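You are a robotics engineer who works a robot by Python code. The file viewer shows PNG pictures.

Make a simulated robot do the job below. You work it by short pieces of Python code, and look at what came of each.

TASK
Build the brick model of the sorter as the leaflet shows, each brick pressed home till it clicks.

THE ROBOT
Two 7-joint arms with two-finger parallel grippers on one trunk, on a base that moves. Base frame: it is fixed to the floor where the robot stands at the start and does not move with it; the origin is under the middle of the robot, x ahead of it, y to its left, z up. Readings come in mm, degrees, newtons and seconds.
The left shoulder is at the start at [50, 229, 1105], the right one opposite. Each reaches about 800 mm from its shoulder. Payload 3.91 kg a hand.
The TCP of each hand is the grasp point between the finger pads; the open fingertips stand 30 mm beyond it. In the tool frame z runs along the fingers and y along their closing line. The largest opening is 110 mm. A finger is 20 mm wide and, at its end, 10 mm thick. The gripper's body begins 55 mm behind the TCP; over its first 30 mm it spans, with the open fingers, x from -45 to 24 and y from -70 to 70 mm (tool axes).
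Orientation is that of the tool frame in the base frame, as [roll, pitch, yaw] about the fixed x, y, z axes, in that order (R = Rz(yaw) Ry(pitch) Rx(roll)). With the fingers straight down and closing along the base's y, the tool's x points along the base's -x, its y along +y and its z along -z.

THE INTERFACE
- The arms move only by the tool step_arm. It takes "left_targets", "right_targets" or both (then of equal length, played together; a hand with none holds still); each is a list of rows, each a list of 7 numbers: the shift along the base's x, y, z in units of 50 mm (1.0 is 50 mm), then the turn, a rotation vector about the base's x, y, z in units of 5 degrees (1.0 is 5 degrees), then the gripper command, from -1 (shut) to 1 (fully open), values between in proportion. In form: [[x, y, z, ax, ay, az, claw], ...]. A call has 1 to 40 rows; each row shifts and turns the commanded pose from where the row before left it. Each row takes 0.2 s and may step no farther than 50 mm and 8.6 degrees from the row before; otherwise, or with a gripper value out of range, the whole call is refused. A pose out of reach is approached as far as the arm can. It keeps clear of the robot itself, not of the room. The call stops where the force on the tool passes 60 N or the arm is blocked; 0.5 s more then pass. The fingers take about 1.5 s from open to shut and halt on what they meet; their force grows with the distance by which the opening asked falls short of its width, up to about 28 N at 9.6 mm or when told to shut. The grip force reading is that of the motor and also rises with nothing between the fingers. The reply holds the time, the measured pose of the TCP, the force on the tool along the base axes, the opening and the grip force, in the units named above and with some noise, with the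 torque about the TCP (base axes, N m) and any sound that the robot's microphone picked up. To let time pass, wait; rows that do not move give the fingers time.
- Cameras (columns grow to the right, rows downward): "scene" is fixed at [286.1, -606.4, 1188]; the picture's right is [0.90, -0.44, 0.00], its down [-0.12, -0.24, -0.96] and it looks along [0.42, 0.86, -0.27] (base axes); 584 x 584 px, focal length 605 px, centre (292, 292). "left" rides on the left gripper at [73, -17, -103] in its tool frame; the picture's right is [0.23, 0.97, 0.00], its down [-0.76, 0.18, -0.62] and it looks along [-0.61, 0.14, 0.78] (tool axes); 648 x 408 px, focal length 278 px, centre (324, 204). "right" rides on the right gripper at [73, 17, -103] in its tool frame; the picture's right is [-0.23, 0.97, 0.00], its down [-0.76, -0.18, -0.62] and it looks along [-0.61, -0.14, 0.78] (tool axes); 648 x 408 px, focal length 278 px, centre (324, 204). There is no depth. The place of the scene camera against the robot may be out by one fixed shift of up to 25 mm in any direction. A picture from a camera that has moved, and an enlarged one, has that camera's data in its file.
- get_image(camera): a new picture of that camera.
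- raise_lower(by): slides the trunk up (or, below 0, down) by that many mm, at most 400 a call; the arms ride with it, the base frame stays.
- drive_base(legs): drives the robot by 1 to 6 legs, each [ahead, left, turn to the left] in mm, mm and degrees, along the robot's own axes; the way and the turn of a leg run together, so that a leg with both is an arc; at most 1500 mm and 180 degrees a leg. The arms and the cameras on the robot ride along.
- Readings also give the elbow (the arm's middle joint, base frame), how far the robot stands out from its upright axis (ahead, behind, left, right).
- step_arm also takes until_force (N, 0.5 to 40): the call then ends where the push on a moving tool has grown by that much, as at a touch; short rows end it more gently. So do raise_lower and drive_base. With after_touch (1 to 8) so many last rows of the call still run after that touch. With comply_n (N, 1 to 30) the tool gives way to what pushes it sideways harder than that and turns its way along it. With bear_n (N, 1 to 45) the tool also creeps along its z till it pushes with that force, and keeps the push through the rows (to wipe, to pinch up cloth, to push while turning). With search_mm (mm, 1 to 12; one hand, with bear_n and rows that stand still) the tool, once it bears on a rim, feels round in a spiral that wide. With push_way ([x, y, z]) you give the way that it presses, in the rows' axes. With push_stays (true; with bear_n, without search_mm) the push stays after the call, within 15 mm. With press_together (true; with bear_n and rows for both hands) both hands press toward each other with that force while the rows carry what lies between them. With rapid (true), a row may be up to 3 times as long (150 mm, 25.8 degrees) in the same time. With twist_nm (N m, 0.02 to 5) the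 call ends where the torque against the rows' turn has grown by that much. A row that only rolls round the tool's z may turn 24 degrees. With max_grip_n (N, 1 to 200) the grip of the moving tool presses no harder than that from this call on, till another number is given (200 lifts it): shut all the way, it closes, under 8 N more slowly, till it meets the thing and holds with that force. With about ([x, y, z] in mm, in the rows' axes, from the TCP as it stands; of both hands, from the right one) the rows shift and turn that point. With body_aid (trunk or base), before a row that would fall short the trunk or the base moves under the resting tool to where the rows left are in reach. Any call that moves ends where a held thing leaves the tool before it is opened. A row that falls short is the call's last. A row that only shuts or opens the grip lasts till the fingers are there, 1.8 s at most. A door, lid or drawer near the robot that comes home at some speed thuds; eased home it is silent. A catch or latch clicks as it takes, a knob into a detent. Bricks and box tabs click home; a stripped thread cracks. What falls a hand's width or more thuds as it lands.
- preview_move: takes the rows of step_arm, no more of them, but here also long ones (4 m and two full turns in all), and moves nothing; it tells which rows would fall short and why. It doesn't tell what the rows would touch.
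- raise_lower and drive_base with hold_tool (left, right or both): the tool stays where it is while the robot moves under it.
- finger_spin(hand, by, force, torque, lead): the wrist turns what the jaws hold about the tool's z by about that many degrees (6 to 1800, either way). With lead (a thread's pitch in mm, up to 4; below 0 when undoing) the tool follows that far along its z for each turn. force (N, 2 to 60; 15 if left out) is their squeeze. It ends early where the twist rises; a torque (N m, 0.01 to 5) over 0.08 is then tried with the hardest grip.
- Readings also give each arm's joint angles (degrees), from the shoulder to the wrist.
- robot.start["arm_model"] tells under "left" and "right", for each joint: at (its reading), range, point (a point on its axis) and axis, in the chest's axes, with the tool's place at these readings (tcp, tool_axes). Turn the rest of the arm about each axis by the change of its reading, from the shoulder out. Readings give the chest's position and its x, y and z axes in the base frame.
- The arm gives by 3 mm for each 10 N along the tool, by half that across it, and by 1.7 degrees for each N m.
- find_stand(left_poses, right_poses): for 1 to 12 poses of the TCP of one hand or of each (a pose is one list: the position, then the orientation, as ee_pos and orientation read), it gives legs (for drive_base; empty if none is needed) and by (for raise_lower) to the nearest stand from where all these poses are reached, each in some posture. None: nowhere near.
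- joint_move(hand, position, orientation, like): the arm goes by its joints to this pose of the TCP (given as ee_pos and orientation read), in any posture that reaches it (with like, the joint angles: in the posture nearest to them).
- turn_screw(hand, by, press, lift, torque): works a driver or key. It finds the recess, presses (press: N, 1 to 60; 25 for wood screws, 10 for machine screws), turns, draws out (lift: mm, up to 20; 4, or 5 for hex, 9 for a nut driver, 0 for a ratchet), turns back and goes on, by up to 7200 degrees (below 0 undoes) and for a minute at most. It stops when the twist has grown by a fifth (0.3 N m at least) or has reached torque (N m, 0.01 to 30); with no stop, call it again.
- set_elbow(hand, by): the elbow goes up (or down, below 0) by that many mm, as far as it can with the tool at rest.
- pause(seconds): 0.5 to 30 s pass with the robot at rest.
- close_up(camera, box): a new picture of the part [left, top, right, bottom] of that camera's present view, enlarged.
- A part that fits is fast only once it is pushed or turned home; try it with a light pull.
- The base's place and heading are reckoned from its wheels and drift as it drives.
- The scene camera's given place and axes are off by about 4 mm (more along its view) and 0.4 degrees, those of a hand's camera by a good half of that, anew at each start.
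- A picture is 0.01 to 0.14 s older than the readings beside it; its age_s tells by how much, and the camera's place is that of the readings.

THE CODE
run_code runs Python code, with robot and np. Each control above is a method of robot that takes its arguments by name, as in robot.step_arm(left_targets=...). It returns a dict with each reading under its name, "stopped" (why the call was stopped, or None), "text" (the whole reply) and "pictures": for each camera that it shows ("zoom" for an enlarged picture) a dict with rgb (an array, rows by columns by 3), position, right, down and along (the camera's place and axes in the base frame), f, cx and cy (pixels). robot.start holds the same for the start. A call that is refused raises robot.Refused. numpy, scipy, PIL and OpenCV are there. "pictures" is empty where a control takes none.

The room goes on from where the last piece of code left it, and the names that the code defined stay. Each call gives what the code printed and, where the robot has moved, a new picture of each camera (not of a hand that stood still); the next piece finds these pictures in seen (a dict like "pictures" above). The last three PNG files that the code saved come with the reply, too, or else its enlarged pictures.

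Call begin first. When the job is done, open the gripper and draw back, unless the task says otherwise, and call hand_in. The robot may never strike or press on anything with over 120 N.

Request:
begin()

```text
The code runs in /workdir/runs/start0.
t: 0.0
left_ee_pos: [289.2, 341.2, 1051.9]
left_orientation: [180.0, 0.0, 179.9]
left_contact_force: [-0.5, 0.1, 0.4]
left_moment: [-0.01, 0.0, 0.01]
left_gripper_width: 110.1
left_grip_force: 0.0
left_joint angles: [9.9, 108.8, 11.5, 129.2, 118.2, -94.2, 40.6]
left_elbow: [51.0, 519.3, 1211.4]
right_ee_pos: [284.2, 50.3, 1121.0]
right_orientation: [180.0, 0.0, -180.0]
right_contact_force: [0.4, 0.8, 0.0]
right_moment: [-0.04, 0.06, 0.02]
right_gripper_width: 110.1
right_grip_force: 0.1
right_joint angles: [103.8, 1.1, -63.2, 101.3, -69.6, 112.7, -72.4]
right_elbow: [348.8, -216.3, 1185.9]
trunk travel left (down, up): [-325.0, 178.0]
robot x, y, heading: [4.1, -1.2, 0.0]
stands out: [412.0, 295.0, 593.0, 295.0]
chest position: [0.2, 0.4, 1104.8]
chest axes: [[1.0, 0.0, 0.0], [0.0, 1.0, 0.0], [0.0, 0.0, 1.0]]
at 0 s; pictures: scene, right, left
```

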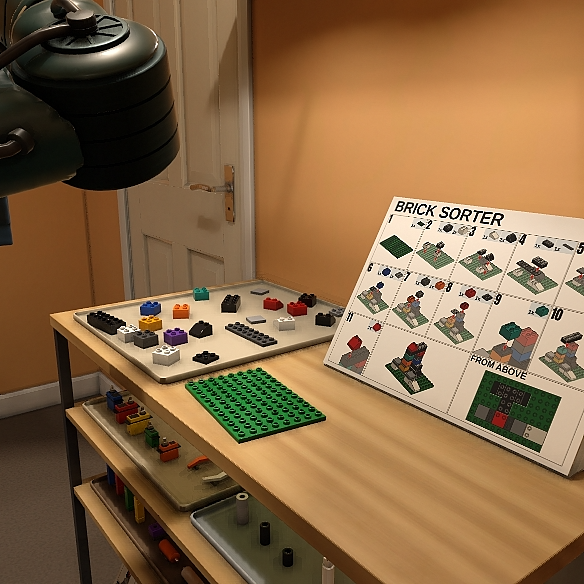

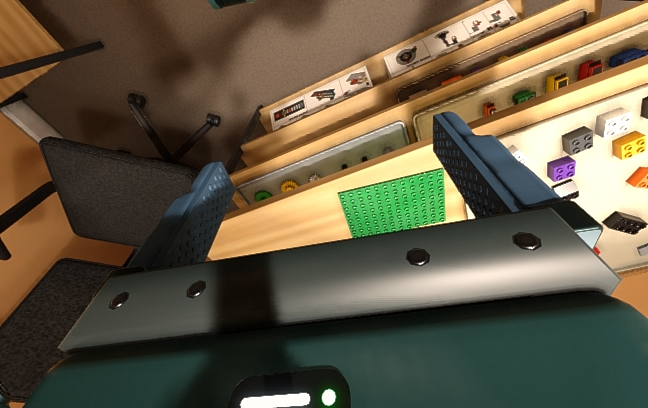

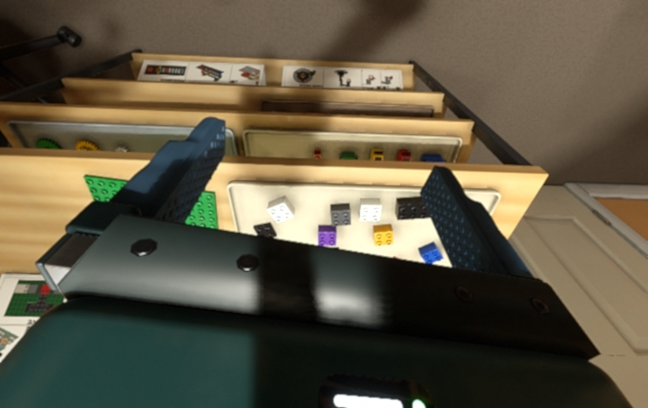

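```python
import time
print(robot.start.keys())
for k,p in robot.start['pictures'].items():
    print(k, {a:b for a,b in p.items() if a!='rgb'})
print(robot.start['arm_model'])
r=robot.close_up(camera='scene', box=[320,190,584,480])
r=robot.close_up(camera='scene', box=[60,260,350,460])
```

```text
dict_keys(['stopped', 'text', 't', 'left_ee_pos', 'left_orientation', 'left_contact_force', 'left_moment', 'left_gripper_width', 'left_grip_force', 'left_joint angles', 'left_elbow', 'right_ee_pos', 'right_orientation', 'right_contact_force', 'right_moment', 'right_gripper_width', 'right_grip_force', 'right_joint angles', 'right_elbow', 'trunk travel left (down, up)', 'robot x, y, heading', 'stands out', 'chest position', 'chest axes', 'pictures', 'arm_model'])
scene {'position': array([ 286.1, -606.4, 1188. ]), 'right': array([ 0.8974, -0.4411,  0.    ]), 'down': array([-0.1188, -0.2418, -0.963 ]), 'along': array([ 0.4248,  0.8643, -0.2694]), 'f': 605.1, 'cx': 292.0, 'cy': 292.0, 'age_s': 0.041}
right {'position': array([ 210.8,   66.3, 1223.7]), 'right': array([0.2276, 0.9737, 0.0011]), 'down': array([ 0.7622, -0.1789,  0.622 ]), 'along': array([ 0.6058, -0.1408, -0.783 ]), 'f': 278.1, 'cx': 324.0, 'cy': 204.0, 'age_s': 0.028}
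left {'position': array([ 216.5,  322.2, 1154.3]), 'right': array([-2.277e-01,  9.738e-01, -5.000e-04]), 'down': array([0.7618, 0.1784, 0.6228]), 'along': array([ 0.6066,  0.1415, -0.7823]), 'f': 278.1, 'cx': 324.0, 'cy': 204.0, 'age_s': 0.04}
{'left': {'at': [9.88, 108.83, 11.54, 129.2, 118.17, -94.22, 40.59], 'range': [[-66.0, 170.0], [-23.0, 147.0], [-147.0, 147.0], [2.0, 144.0], [-164.0, 164.0], [-115.0, 115.0], [-172.0, 172.0]], 'point': [[50.0, 164.6, 0.0], [50.0, 229.0, 0.0], [44.8, 317.0, 29.6], [51.5, 521.1, 105.6], [135.2, 472.8, 122.2], [289.8, 340.5, 137.2], [289.8, 340.5, 82.2]], 'axis': [[0.0, -1.0, 0.0], [0.9852, 0.0, 0.1716], [0.0554, -0.9465, -0.3179], [0.3562, 0.3162, -0.8793], [-0.7579, 0.6482, -0.0739], [-0.65, -0.76, 0.0003], [0.0, 0.0004, 1.0]], 'slides': [False, False, False, False, False, False, False], 'tcp': [289.8, 340.4, -52.8], 'tool_axes': [[-1.0, -0.0008, 0.0], [-0.0008, 1.0, -0.0004], [0.0, -0.0004, -1.0]]}, 'right': {'at': [103.85, 1.07, -63.23, 101.26, -69.64, 112.7, -72.37], 'range': [[-66.0, 170.0], [-23.0, 147.0], [-147.0, 147.0], [2.0, 144.0], [-164.0, 164.0], [-115.0, 115.0], [-172.0, 172.0]], 'point': [[50.0, -164.6, 0.0], [50.0, -229.0, 0.0], [140.3, -230.7, 22.3], [349.1, -217.0, 83.0], [341.0, -129.4, 126.5], [284.0, 49.9, 205.2], [284.0, 49.9, 150.2]], 'axis': [[0.0, -1.0, 0.0], [0.2393, 0.0, -0.9709], [0.9708, -0.0188, 0.2393], [-0.2219, -0.4503, 0.8649], [-0.2794, 0.8792, 0.386], [-0.953, -0.3029, 0.0], [-0.0001, 0.0002, -1.0]], 'slides': [False, False, False, False, False, False, False], 'tcp': [284.0, 49.9, 15.2], 'tool_axes': [[-1.0, 0.0, 0.0001], [0.0, 1.0, 0.0002], [-0.0001, 0.0002, -1.0]]}}
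at 0 s; pictures: 002_zoom.png, 003_zoom.png
```

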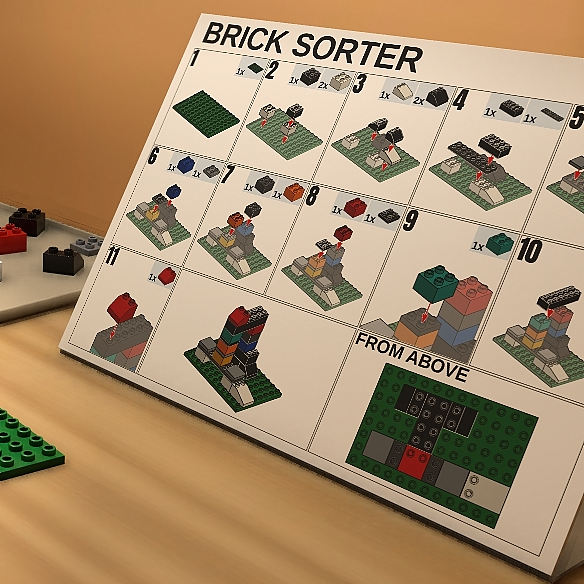

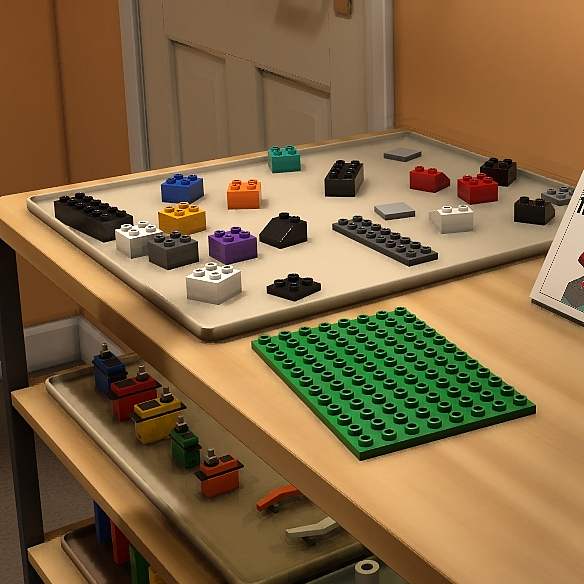

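```python
from PIL import Image
import cv2, os
def zoom(cam, box, name=None, size=None):
    r=robot.close_up(camera=cam, box=box)
    p=r['pictures']['zoom']
    if name:
        im=Image.fromarray(p['rgb'])
        if size: im=im.resize((size,int(size*im.size[1]/im.size[0])),Image.LANCZOS)
        im.save(name)
    return p
z1=zoom('scene',[375,205,470,300],'a.png',1000)
z2=zoom('scene',[450,215,545,310],'b.png',1000)
z3=zoom('scene',[490,220,584,314],'c.png',1000)
print(z1['rgb'].shape,{a:b for a,b in z1.items() if a!='rgb'})
```

```text
(584, 584, 3) {'position': array([ 286.1, -606.4, 1188. ]), 'right': array([ 0.8974, -0.4411,  0.    ]), 'down': array([-0.1188, -0.2418, -0.963 ]), 'along': array([ 0.4248,  0.8643, -0.2694]), 'f': 3720.0, 'cx': -510.2, 'cy': 534.8, 'age_s': 0.041}
at 0 s; pictures: a.png, b.png, c.png
```

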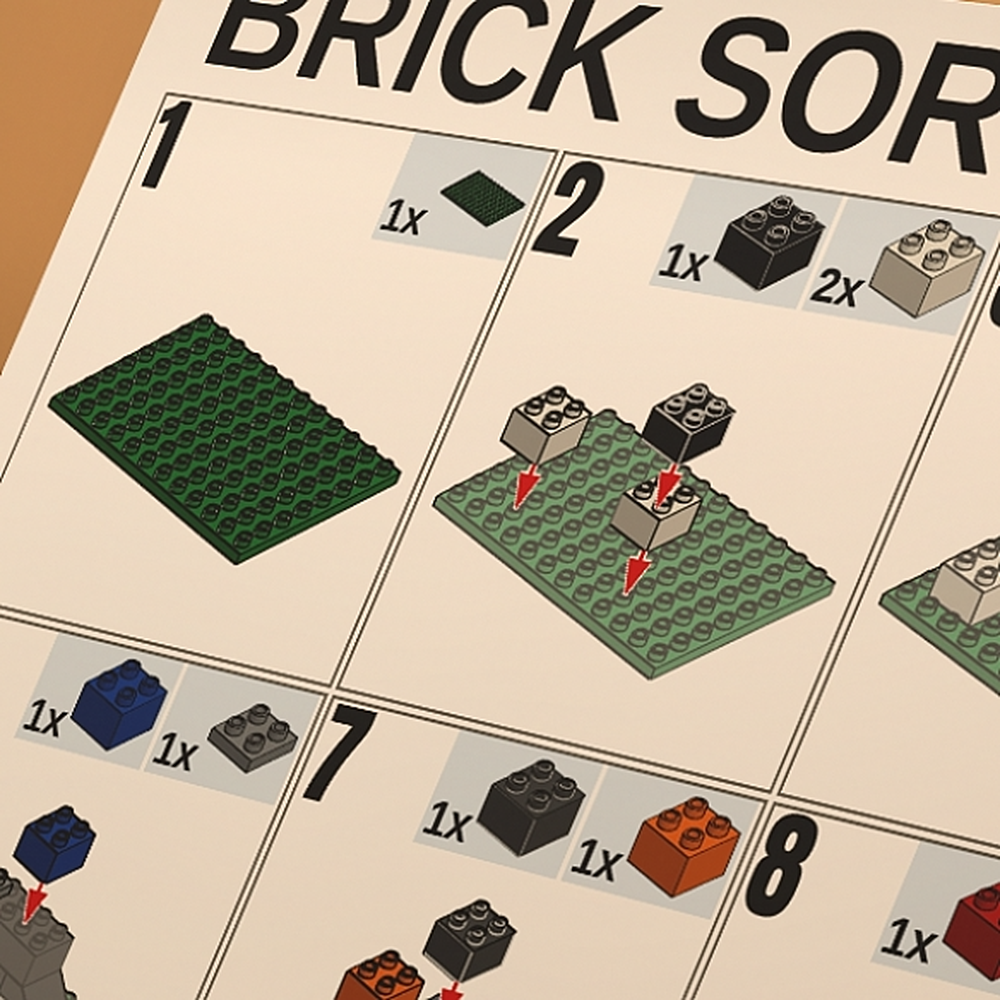

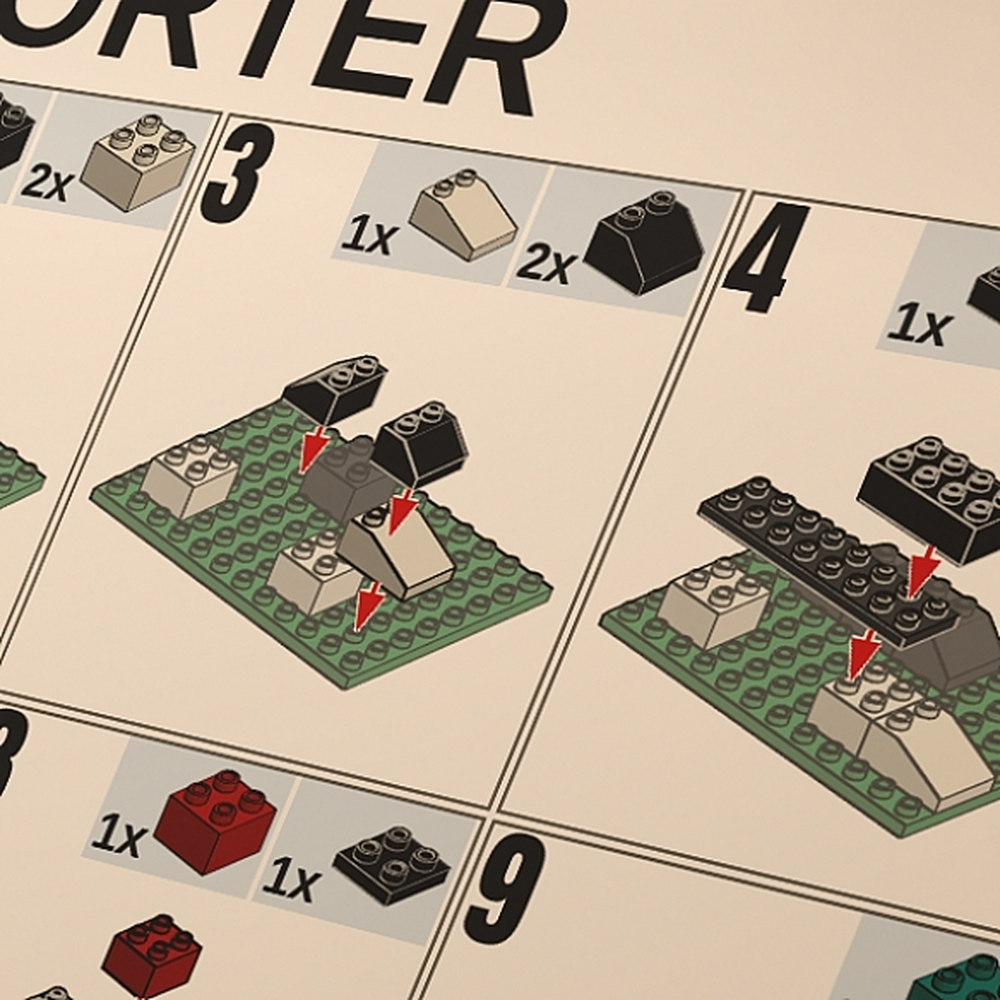

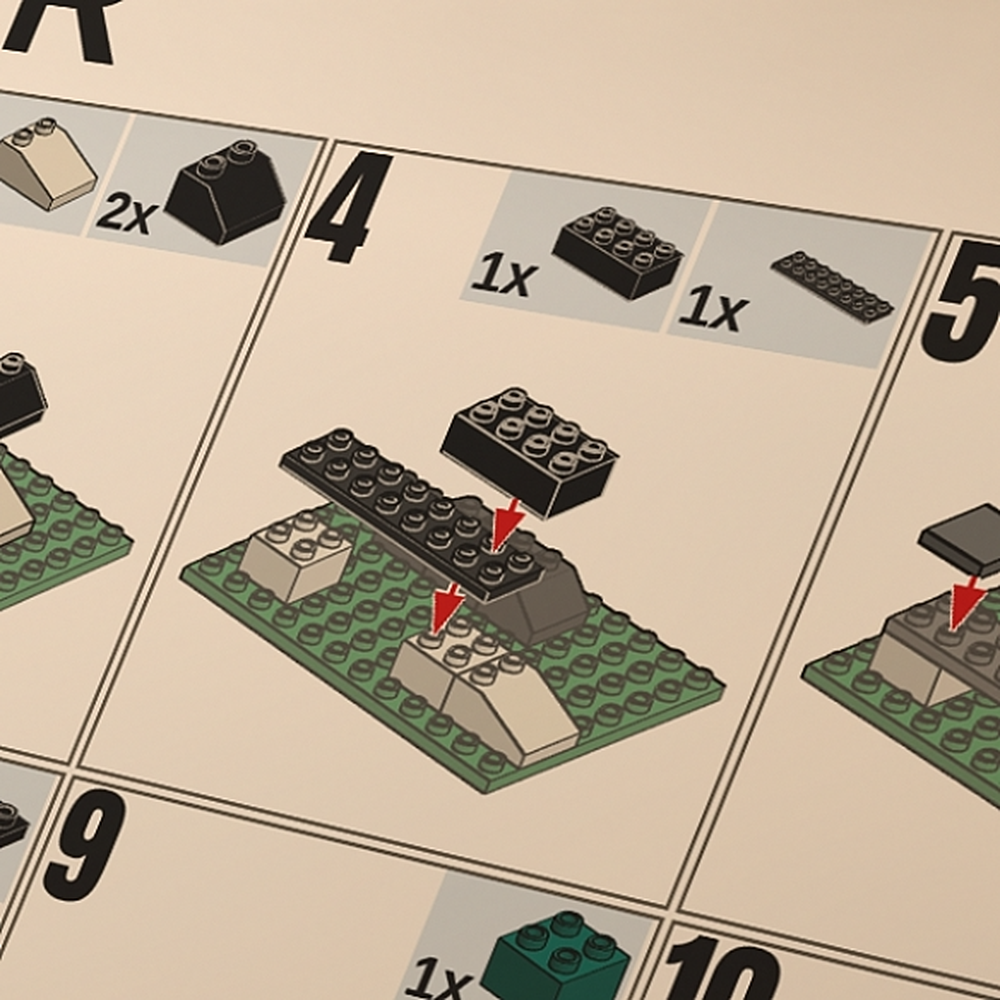

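```python
z4=zoom('scene',[345,255,440,350],'a.png',1000)
z5=zoom('scene',[420,270,515,365],'b.png',1000)
z6=zoom('scene',[489,290,584,385],'c.png',1000)
```

```text
at 0 s; pictures: a.png, b.png, c.png
```

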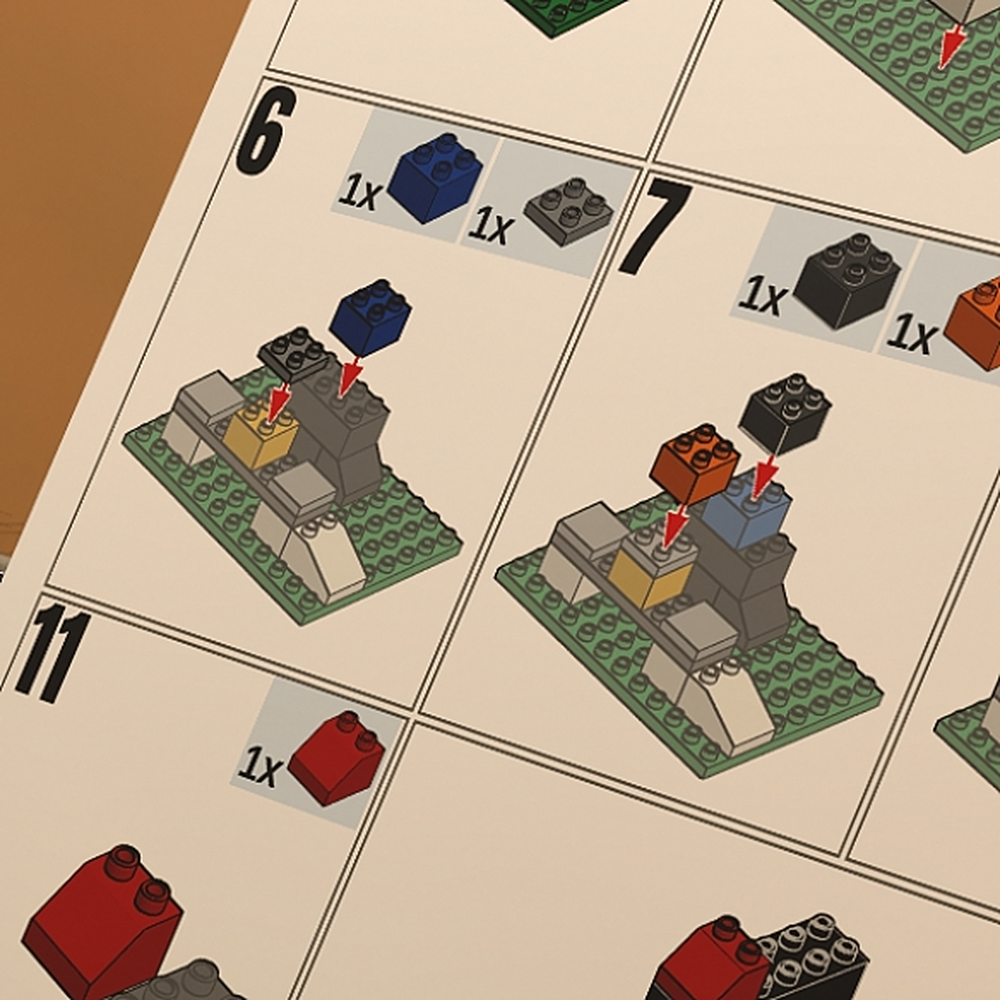

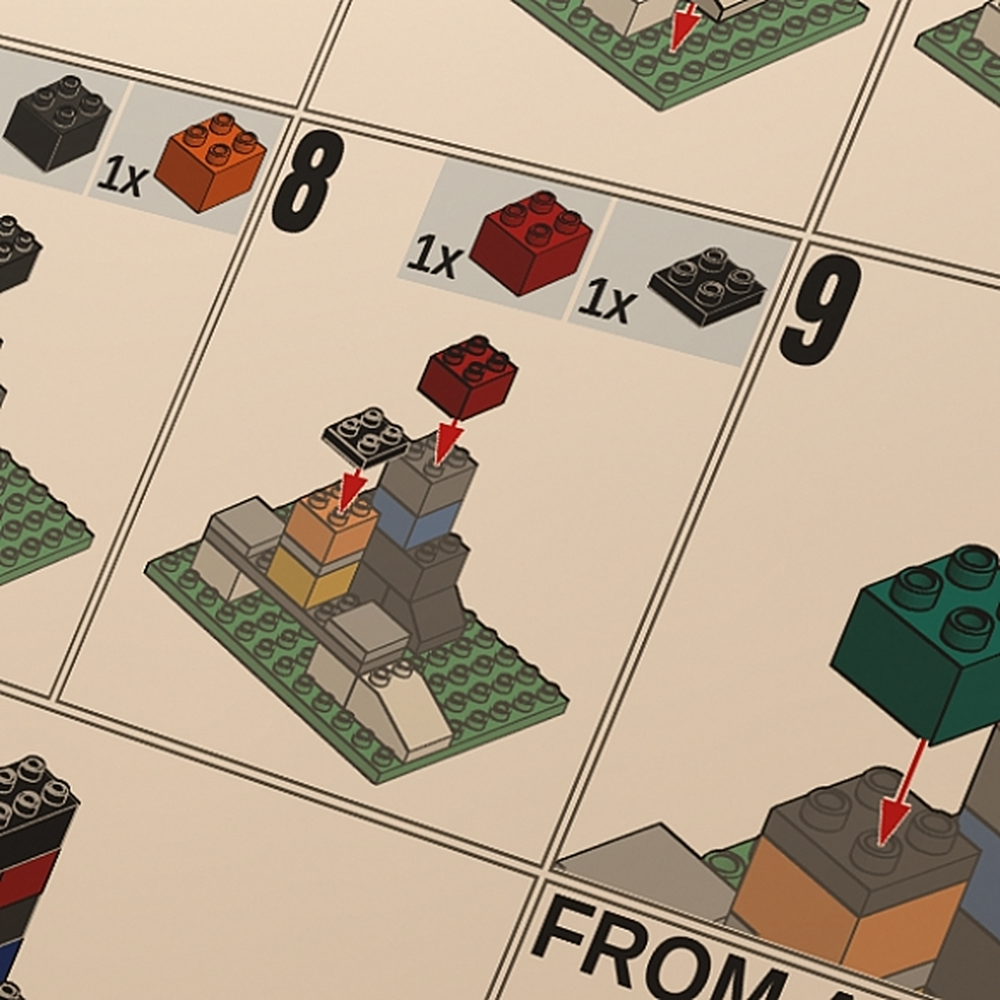

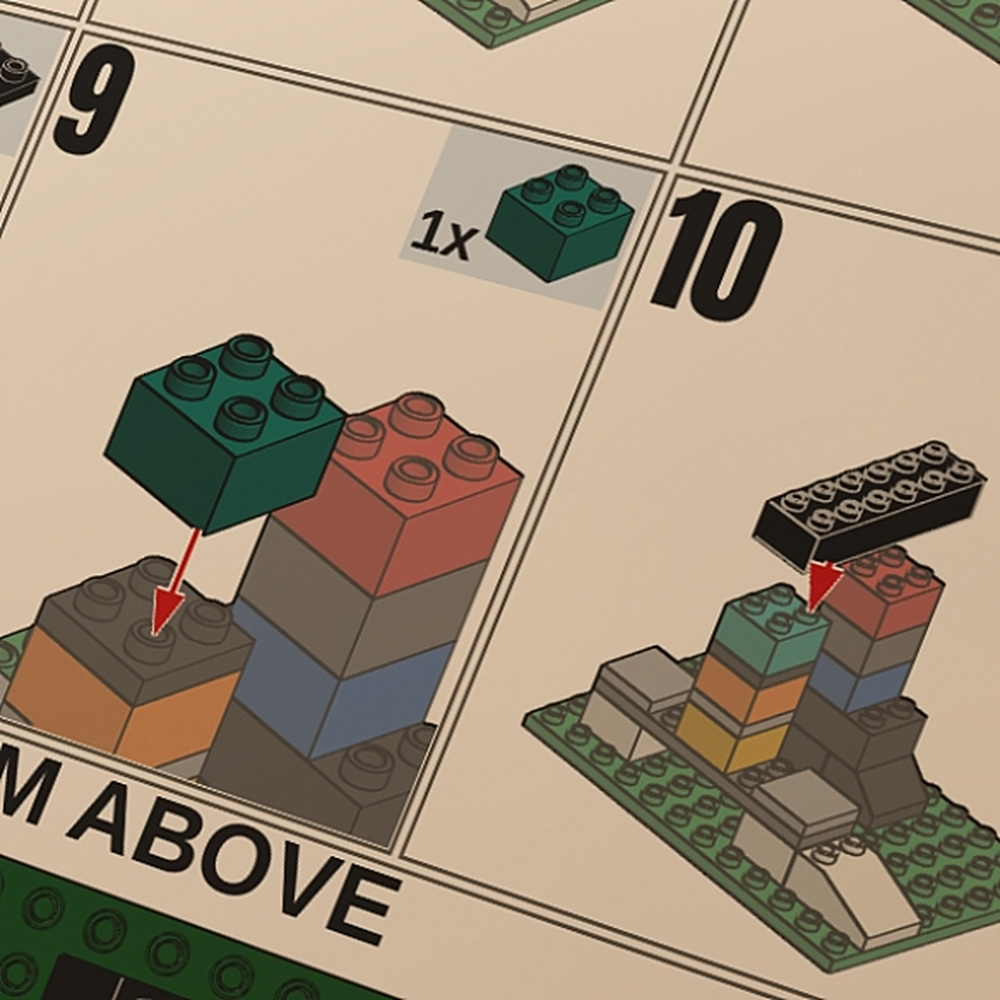

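```python
z7=zoom('scene',[320,300,415,395],'a.png',1000)
z8=zoom('scene',[362,315,457,410],'b.png',1000)
z9=zoom('scene',[460,355,570,465],'c.png',1000)
```

```text
at 0 s; pictures: a.png, b.png, c.png
```

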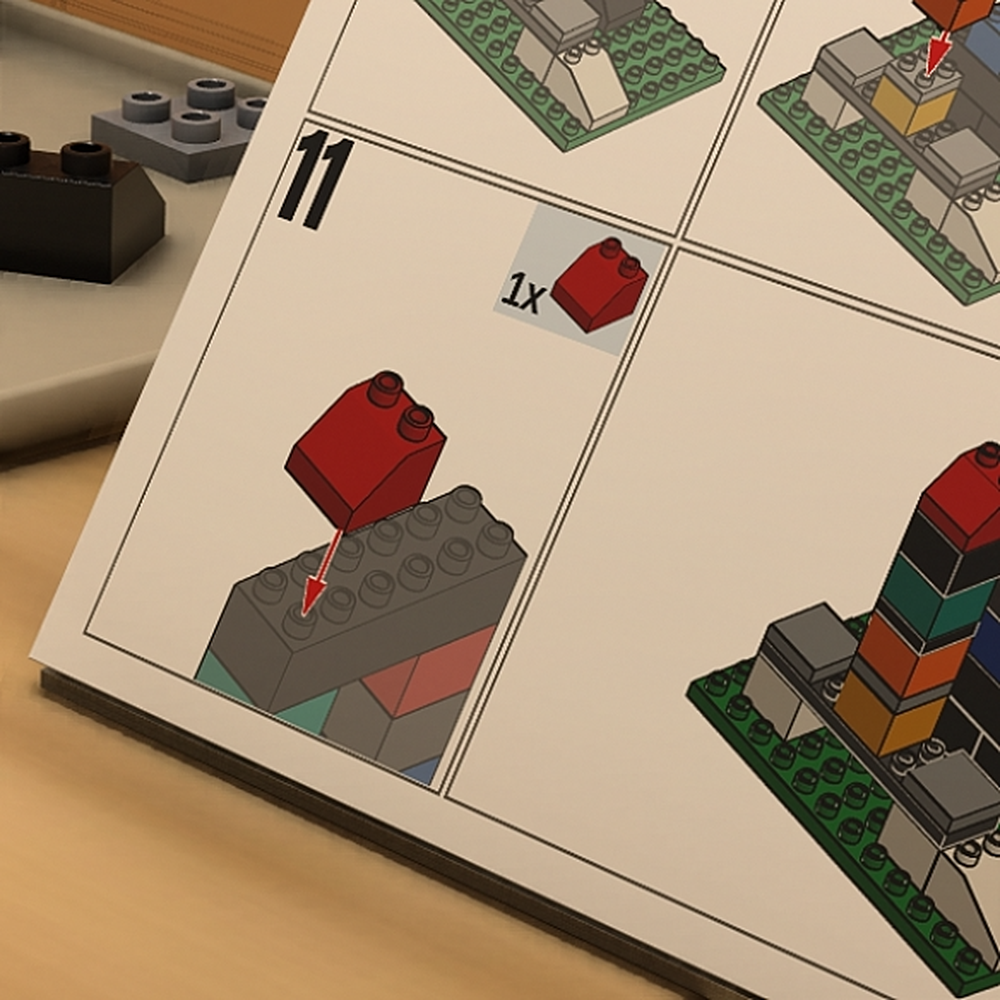

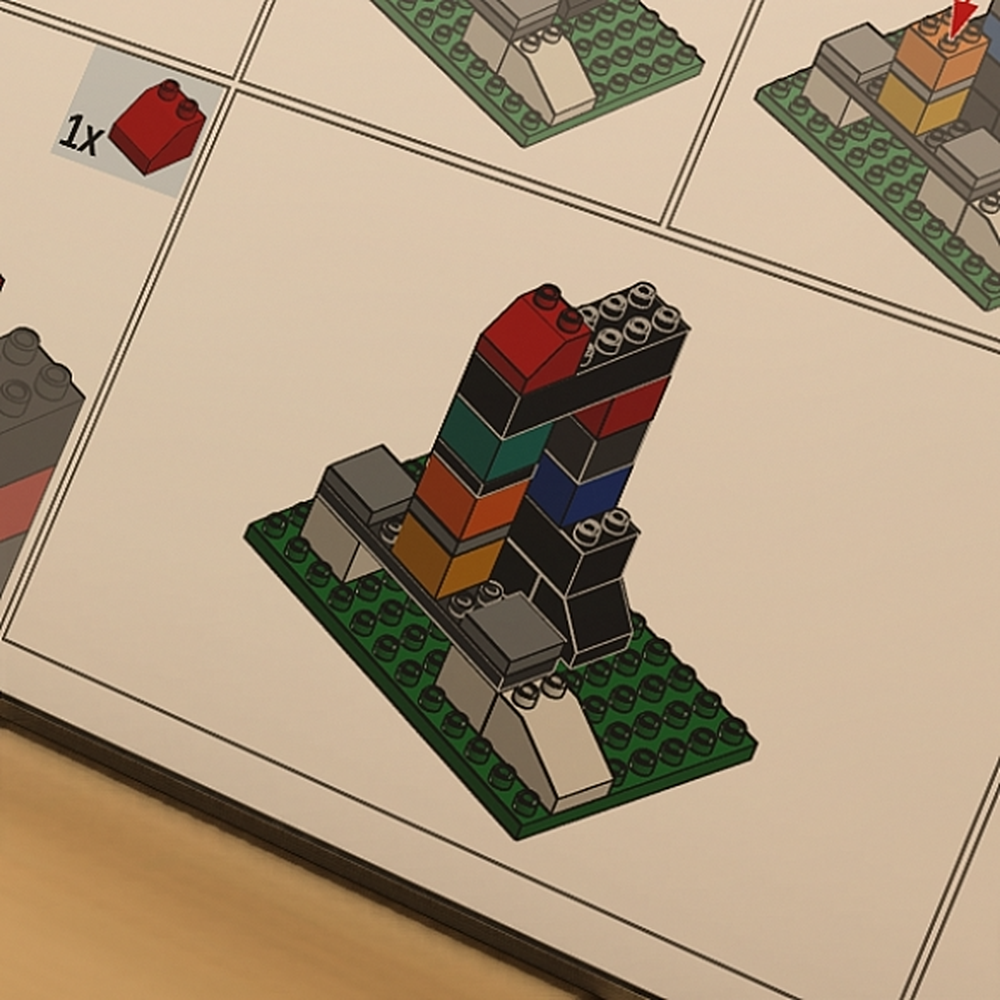

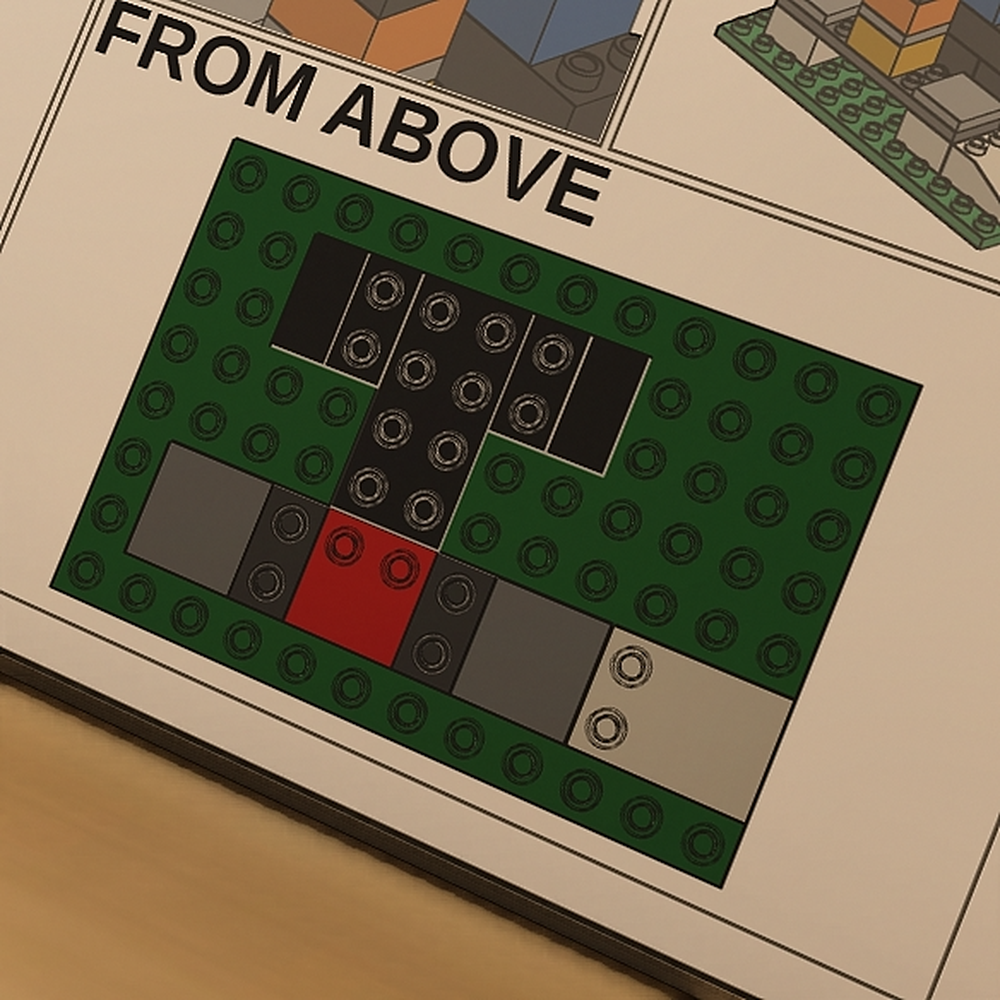

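```python
t1=zoom('scene',[75,275,185,385],'a.png',1000)
t2=zoom('scene',[160,265,270,375],'b.png',1000)
t3=zoom('scene',[240,265,350,375],'c.png',1000)
```

```text
at 0 s; pictures: a.png, b.png, c.png
```

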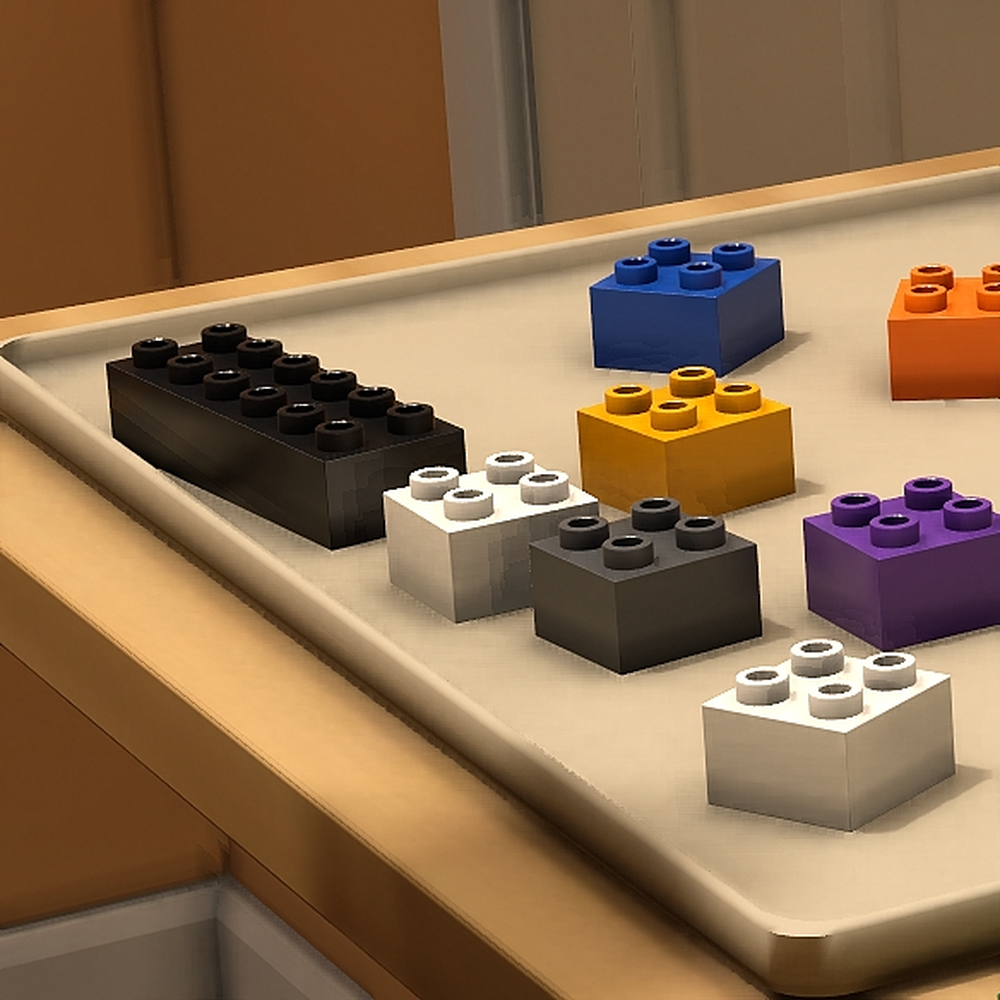

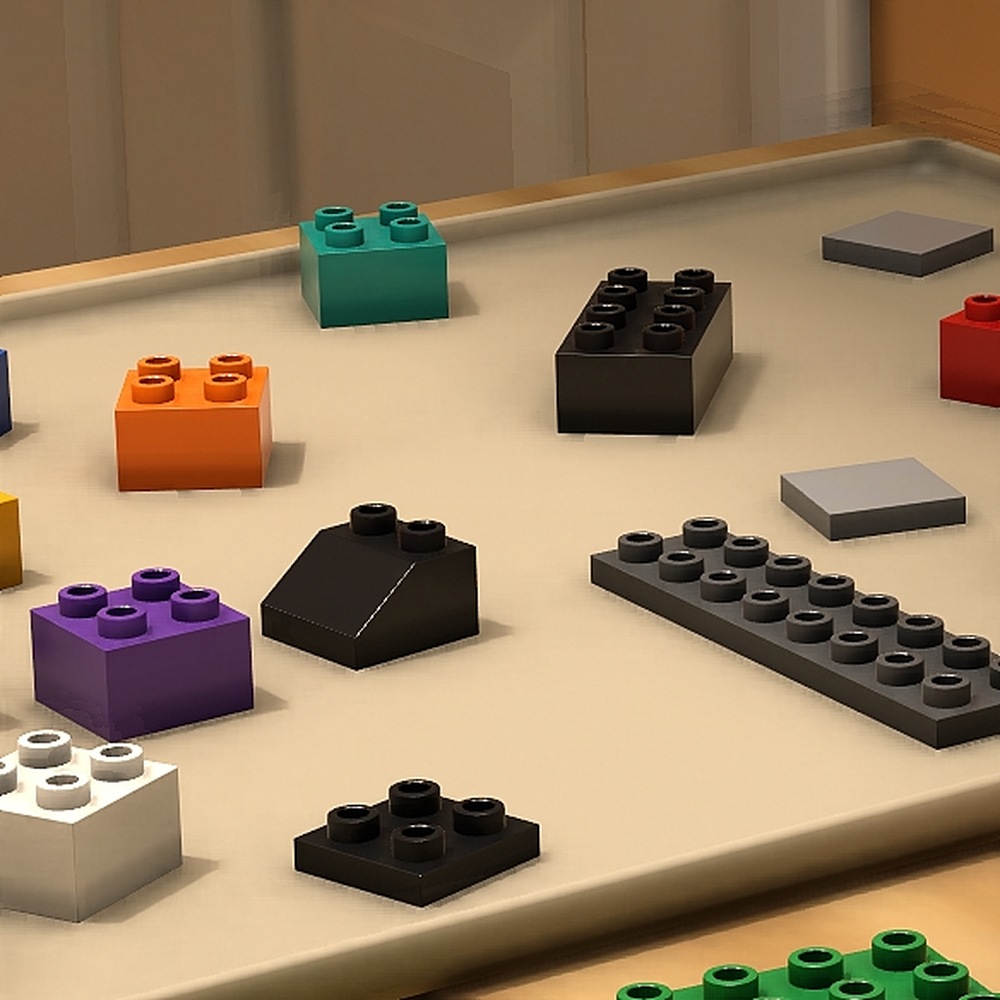

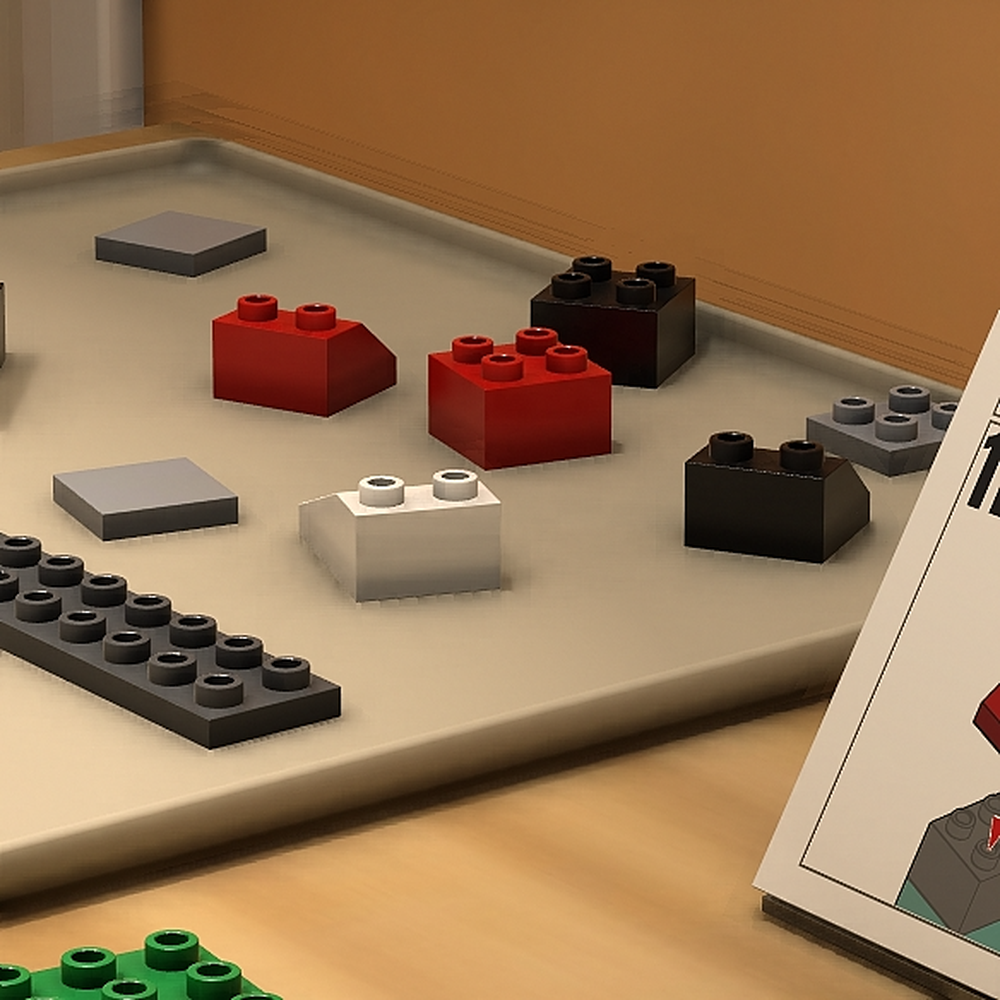

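```python
from scipy.spatial.transform import Rotation as Rot
from scipy.optimize import least_squares
np.set_printoptions(precision=2, suppress=True, linewidth=160)
def ray(p,u,v):
    d=p['along']+p['right']*(u-p['cx'])/p['f']+p['down']*(v-p['cy'])/p['f']
    return np.array(p['position'],float), d/np.linalg.norm(d)
def proj(p,X):
    X=np.asarray(X,float)-p['position']
    z=X@p['along']
    return np.stack([p['cx']+p['f']*(X@p['right'])/z, p['cy']+p['f']*(X@p['down'])/z],-1)
def onz(p,u,v,z):
    o,d=ray(p,u,v); return o+d*(z-o[2])/d[2]
def tri(obs):
    A=np.zeros((3,3));b=np.zeros(3)
    for p,u,v in obs:
        o,d=ray(p,u,v); M=np.eye(3)-np.outer(d,d); A+=M;b+=M@o
    X=np.linalg.solve(A,b)
    return X,[np.linalg.norm(np.cross(X-ray(*o)[0],ray(*o)[1])) for o in obs]
S=robot.start['pictures']
print(tri([(S['scene'],185,384),(S['right'],443,168)]))
print(tri([(S['scene'],238,438),(S['right'],338,192),(S['left'],84,176)]))
print(tri([(S['scene'],166,352),(S['left'],280,208)]))
for z in (840,850,860,870):
    c=[onz(S['scene'],u,v,z) for u,v in [(185,384),(238,438),(326,416),(260,368)]]
    print(z,np.array(c),np.linalg.norm(c[0]-c[1]),np.linalg.norm(c[1]-c[2]))
```

```text
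(array([506.26, 210.8 , 809.95]), [np.float64(4.628760547911066), np.float64(4.628760547911025)])
(array([517.25,  25.07, 807.8 ]), [np.float64(7.22428593010064), np.float64(5.597251891042306), np.float64(2.608015081634722)])
(array([505.74, 318.27, 821.83]), [np.float64(6.2959356478338755), np.float64(6.295935647834097)])
840 [[493.7  151.45 840.  ]
 [505.3  -20.11 840.  ]
 [622.27 -17.41 840.  ]
 [609.2  157.85 840.  ]] 171.9577761721473 117.00182731228266
850 [[487.73 129.67 850.  ]
 [499.   -36.96 850.  ]
 [612.61 -34.33 850.  ]
 [599.91 135.89 850.  ]] 167.01646076490167 113.63970583779178
860 [[481.76 107.9  860.  ]
 [492.7  -53.81 860.  ]
 [602.95 -51.26 860.  ]
 [590.63 113.93 860.  ]] 162.07514535765606 110.2775843633008
870 [[475.8   86.12 870.  ]
 [486.4  -70.66 870.  ]
 [593.29 -68.18 870.  ]
 [581.35  91.96 870.  ]] 157.13382995041056 106.91546288881005
at 0 s; pictures: none, as the robot has not moved
```

```python
sc=S['scene']
z=800
for n,(u,v) in dict(trayFR=(162,383),trayFL=(74,316),trayBL=(260,281),tableFL=(50,314),tableF=(345,584),leafL=(323,366),leafR=(572,478),
  b26=(105,328),w1=(127,340),dg=(146,344),w2=(166,361),yel=(151,328),blue=(150,313),pur=(176,342),org=(181,316),teal=(201,298),bs1=(201,334),bp=(205,360),b24=(231,309),p28=(252,336),t1=(257,321),t2=(260,293),rs=(274,308),red=(298,313),blk=(308,303),ws=(285,327),bs2=(326,323),gp=(338,314)).items():
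    print(n,onz(sc,u,v,z))
for k in ['left_elbow','right_elbow','left_ee_pos','right_ee_pos']: print(k,robot.start[k])
```

```text
trayFR [486.68 257.89 800.  ]
trayFL [408.18 672.18 800.  ]
trayBL [870.66 767.61 800.  ]
tableFL [364.59 708.87 800.  ]
tableF [ 521.86 -231.68  800.  ]
leafL [743.33 207.47 800.  ]
leafR [ 837.51 -204.37  800.  ]
b26 [452.85 564.91 800.  ]
w1 [477.6  476.84 800.  ]
dg [504.32 440.24 800.  ]
w2 [515.69 343.7  800.  ]
yel [533.87 525.08 800.  ]
blue [555.28 622.89 800.  ]
pur [556.22 426.36 800.  ]
org [608.35 573.8  800.  ]
teal [687.61 684.72 800.  ]
bs1 [611.04 448.12 800.  ]
bp [576.29 318.9  800.  ]
b24 [719.31 574.1  800.  ]
p28 [694.01 394.82 800.  ]
t1 [737.6  473.46 800.  ]
t2 [826.09 663.91 800.  ]
rs [805.82 539.75 800.  ]
red [836.51 484.66 800.  ]
blk [889.75 540.73 800.  ]
ws [772.5  414.52 800.  ]
bs2 [857.19 400.47 800.  ]
gp [908.99 441.28 800.  ]
left_elbow [51.0, 519.3, 1211.4]
right_elbow [348.8, -216.3, 1185.9]
left_ee_pos [289.2, 341.2, 1051.9]
right_ee_pos [284.2, 50.3, 1121.0]
at 0 s; pictures: none, as the robot has not moved
```

```python
t0=time.time()
rs=[robot.pause(seconds=0.5) for i in range(8)]
print(time.time()-t0)
for k in ['left_ee_pos','left_orientation','right_ee_pos','right_orientation','robot x, y, heading','left_joint angles','chest position','left_contact_force']:
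    a=np.array([r[k] for r in rs]); print(k); print(a)
print(rs[-1]['text'])
for poses in ([[909,441,830,180,0,180],[826,664,830,180,0,180],[575,120,830,180,0,180]],[[909,441,830,180,0,180]],[[575,120,830,180,0,180],[610,450,830,180,0,180]]):
    r=robot.find_stand(left_poses=poses); print(r['text'])
```

```text
2.2636055946350098
left_ee_pos
[[ 289.1  341.2 1051.9]
 [ 289.2  341.2 1051.9]
 [ 289.2  341.2 1051.9]
 [ 289.2  341.2 1051.9]
 [ 289.2  341.2 1051.9]
 [ 289.2  341.2 1051.9]
 [ 289.2  341.2 1051.9]
 [ 289.2  341.2 1051.9]]
left_orientation
[[180.    0.  179.9]
 [180.    0.  179.9]
 [180.    0.  179.9]
 [180.    0.  179.9]
 [180.    0.  179.9]
 [180.    0.  179.9]
 [180.    0.  179.9]
 [180.    0.  179.9]]
right_ee_pos
[[ 284.1   50.4 1121. ]
 [ 284.1   50.4 1121. ]
 [ 284.2   50.3 1121. ]
 [ 284.2   50.3 1121. ]
 [ 284.2   50.3 1121. ]
 [ 284.2   50.3 1121. ]
 [ 284.1   50.3 1121. ]
 [ 284.2   50.3 1121. ]]
right_orientation
[[ 180.    0. -180.]
 [ 180.    0. -180.]
 [ 180.    0. -180.]
 [ 180.    0. -180.]
 [ 180.    0. -180.]
 [ 180.    0. -180.]
 [ 180.    0. -180.]
 [ 180.    0. -180.]]
robot x, y, heading
[[ 4.1 -1.2  0. ]
 [ 4.1 -1.2  0. ]
 [ 4.1 -1.2  0. ]
 [ 4.1 -1.2  0. ]
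 [ 4.1 -1.2  0. ]
 [ 4.1 -1.2  0. ]
 [ 4.1 -1.2  0. ]
 [ 4.1 -1.2  0. ]]
left_joint angles
[[  9.9 108.8  11.5 129.2 118.2 -94.2  40.6]
 [  9.9 108.8  11.5 129.2 118.2 -94.2  40.6]
 [  9.9 108.8  11.5 129.2 118.2 -94.2  40.6]
 [  9.9 108.8  11.5 129.2 118.2 -94.2  40.6]
 [  9.9 108.8  11.5 129.2 118.2 -94.2  40.6]
 [  9.9 108.8  11.5 129.2 118.2 -94.2  40.6]
 [  9.9 108.8  11.5 129.2 118.2 -94.2  40.6]
 [  9.9 108.8  11.5 129.2 118.2 -94.2  40.6]]
chest position
[[   0.2    0.4 1104.8]
 [   0.2    0.4 1104.8]
 [   0.2    0.4 1104.8]
 [   0.2    0.4 1104.8]
 [   0.2    0.4 1104.8]
 [   0.2    0.4 1104.8]
 [   0.2    0.4 1104.8]
 [   0.2    0.4 1104.8]]
left_contact_force
[[-0.5 -0.2  0.6]
 [ 0.2 -0.8 -0.4]
 [ 0.5  0.3  0.1]
 [-0.3 -0.2  0.6]
 [ 0.   0.1  0.2]
 [-0.3 -0.2  1. ]
 [-0.3  0.2 -0.1]
 [ 0.2 -0.7 -0.3]]
t: 4.1
left_ee_pos: [289.2, 341.2, 1051.9]
left_orientation: [180.0, 0.0, 179.9]
left_contact_force: [0.2, -0.7, -0.3]
left_mean force: [-0.06, 0.12, -0.01]
left_moment: [-0.03, -0.03, 0.02]
left_gripper_width: 110.1
left_grip_force: 0.2
left_joint angles: [9.9, 108.8, 11.5, 129.2, 118.2, -94.2, 40.6]
left_elbow: [51.0, 519.3, 1211.4]
right_ee_pos: [284.2, 50.3, 1121.0]
right_orientation: [180.0, 0.0, -180.0]
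right_contact_force: [0.6, 0.7, 0.2]
right_mean force: [-0.15, -0.08, 0.12]
right_moment: [-0.03, 0.01, 0.01]
right_gripper_width: 110.1
right_grip_force: 0.0
right_joint angles: [103.8, 1.1, -63.2, 101.3, -69.6, 112.7, -72.4]
right_elbow: [348.8, -216.3, 1185.9]
trunk travel left (down, up): [-325.0, 178.0]
robot x, y, heading: [4.1, -1.2, 0.0]
stands out: [412.0, 295.0, 593.0, 295.0]
chest position: [0.2, 0.4, 1104.8]
chest axes: [[1.0, 0.0, 0.0], [0.0, 1.0, 0.0], [0.0, 0.0, 1.0]]
legs: None
by: None
legs: [[150.0, 150.0, 0.0], [0.0, 0.0, -60.0]]
by: -100.0
legs: [[150.0, 0.0, 0.0]]
by: 0.0
at 4 s; pictures: scene
```

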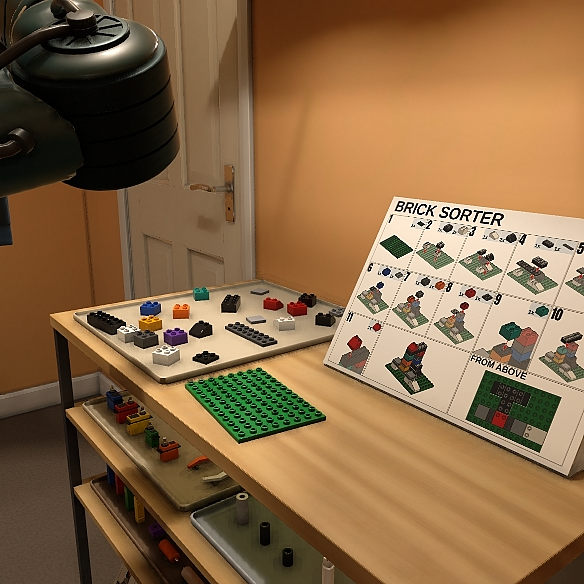

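```python
ST={'r':rs[-1]}
def upd(r):
    if 'left_ee_pos' in r: ST['r']=r
    return r
def Rof(o): return Rot.from_euler('xyz',o,degrees=True)
def pose(h,r=None):
    r=r or ST['r']
    return np.array(r[h+'_ee_pos'],float), Rof(r[h+'_orientation'])
GR={'left':1.0,'right':1.0}
def g_of(w): return float(np.clip(w/55.0-1,-1,1))
def Rdown(yaw=0,pitch=0):
    # fingers down, tool x = -base x; pitched forward by pitch; then yawed
    return Rot.from_euler('z',yaw,degrees=True)*Rot.from_euler('y',-pitch,degrees=True)*Rof([180,0,180])
def mkrows(p0,R0,p1,R1,g,step=30,astep=6,nmin=1):
    d=np.array(p1,float)-p0
    rv=np.degrees((R1*R0.inv()).as_rotvec())
    n=max(nmin,int(np.ceil(np.linalg.norm(d)/step)),int(np.ceil(np.linalg.norm(rv)/astep)))
    return [list(d/n/50)+list(rv/n/5)+[g] for i in range(n)]
def brief(h,r=None):
    r=r or ST['r']
    s=f"{h} p={r[h+'_ee_pos']} o={r[h+'_orientation']} F={r.get(h+'_mean force',r[h+'_contact_force'])} M={r[h+'_moment']} w={r[h+'_gripper_width']} gf={r[h+'_grip_force']}"
    if r.get('stopped'): s+=' STOP:'+str(r['stopped'])
    known=('t','trunk travel left (down, up)','robot x, y, heading','stands out','chest position','chest axes','stopped','text','pictures')
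    for k in r:
        if k not in known and not k.startswith('left_') and not k.startswith('right_'): s+=f' {k}={r[k]}'
    return s
def move(h,p=None,R=None,g=None,step=30,astep=6,hold=0,quiet=False,**kw):
    p0,R0=pose(h)
    if p is None: p=p0
    if R is None: R=R0
    if g is not None: GR[h]=g
    rows=mkrows(p0,R0,p,R,GR[h],step,astep)+[[0]*6+[GR[h]]]*hold
    while rows:
        r=upd(robot.step_arm(**{h+'_targets':rows[:40]},**kw)); rows=rows[40:]
        if r['stopped']: break
    if not quiet or r['stopped']: print(brief(h))
    return r
def preview(h,p,R,p0=None,R0=None):
    if p0 is None: p0,R0=pose(h)
    rows=mkrows(p0,R0,p,R,GR[h],50,8)
    return robot.preview_move(**{h+'_targets':rows})['text']
print(preview('right',[520,-120,1080],Rdown(0,45)))
print(preview('left',[540,400,1080],Rdown(10,0)))
```

```text
every row is in reach
every row is in reach
at 4 s; pictures: scene
```

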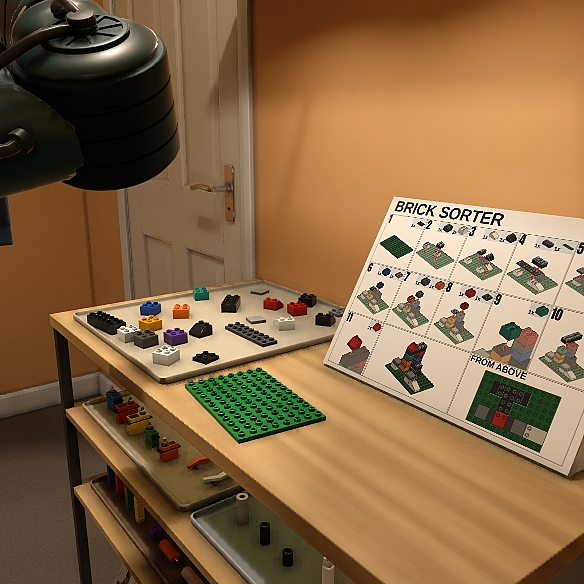

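```python
r=move('right',[600,-140,1050],Rdown(10,45))
r=move('left',[640,450,1030],Rdown(10,20))
print(r['text'])
```

```text
right p=[600.3, -139.3, 1048.1] o=[-180.0, 44.7, -170.1] F=[-0.5, -0.2, 0.3] M=[0.01, 0.0, -0.01] w=110.1 gf=0.0 right joints allow a turn about the tool's z of=[330.0, -50.0]
left p=[640.8, 449.0, 1029.9] o=[-179.8, 19.9, -169.7] F=[-0.3, -0.3, -0.6] M=[0.01, -0.01, -0.01] w=110.1 gf=0.0 left joints allow a turn about the tool's z of=[180.0, -160.0]
t: 10.1
left_ee_pos: [640.8, 449.0, 1029.9]
left_orientation: [-179.8, 19.9, -169.7]
left_contact_force: [-0.3, -0.3, -0.6]
left_moment: [0.01, -0.01, -0.01]
left_gripper_width: 110.1
left_grip_force: 0.0
left_joint angles: [-59.8, 142.9, 38.5, 46.6, 126.4, -65.7, 7.8]
left_elbow: [277.5, 404.1, 1216.8]
right_ee_pos: [600.0, -140.1, 1048.1]
right_orientation: [-180.0, 44.8, -170.1]
right_contact_force: [0.6, -0.5, 0.3]
right_moment: [0.01, 0.01, -0.02]
right_gripper_width: 110.1
right_grip_force: 0.2
right_joint angles: [98.5, 39.0, -87.4, 98.0, -117.5, 68.5, -125.5]
right_elbow: [301.0, -409.6, 1147.2]
left joints allow a turn about the tool's z of: [180.0, -160.0]
trunk travel left (down, up): [-325.0, 178.0]
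robot x, y, heading: [4.1, -1.2, 0.0]
stands out: [670.0, 295.0, 519.0, 471.0]
chest position: [0.1, 0.4, 1104.9]
chest axes: [[1.0, 0.0, 0.0001], [0.0, 1.0, 0.0], [-0.0001, 0.0, 1.0]]
at 10 s; pictures: scene, right, left
```

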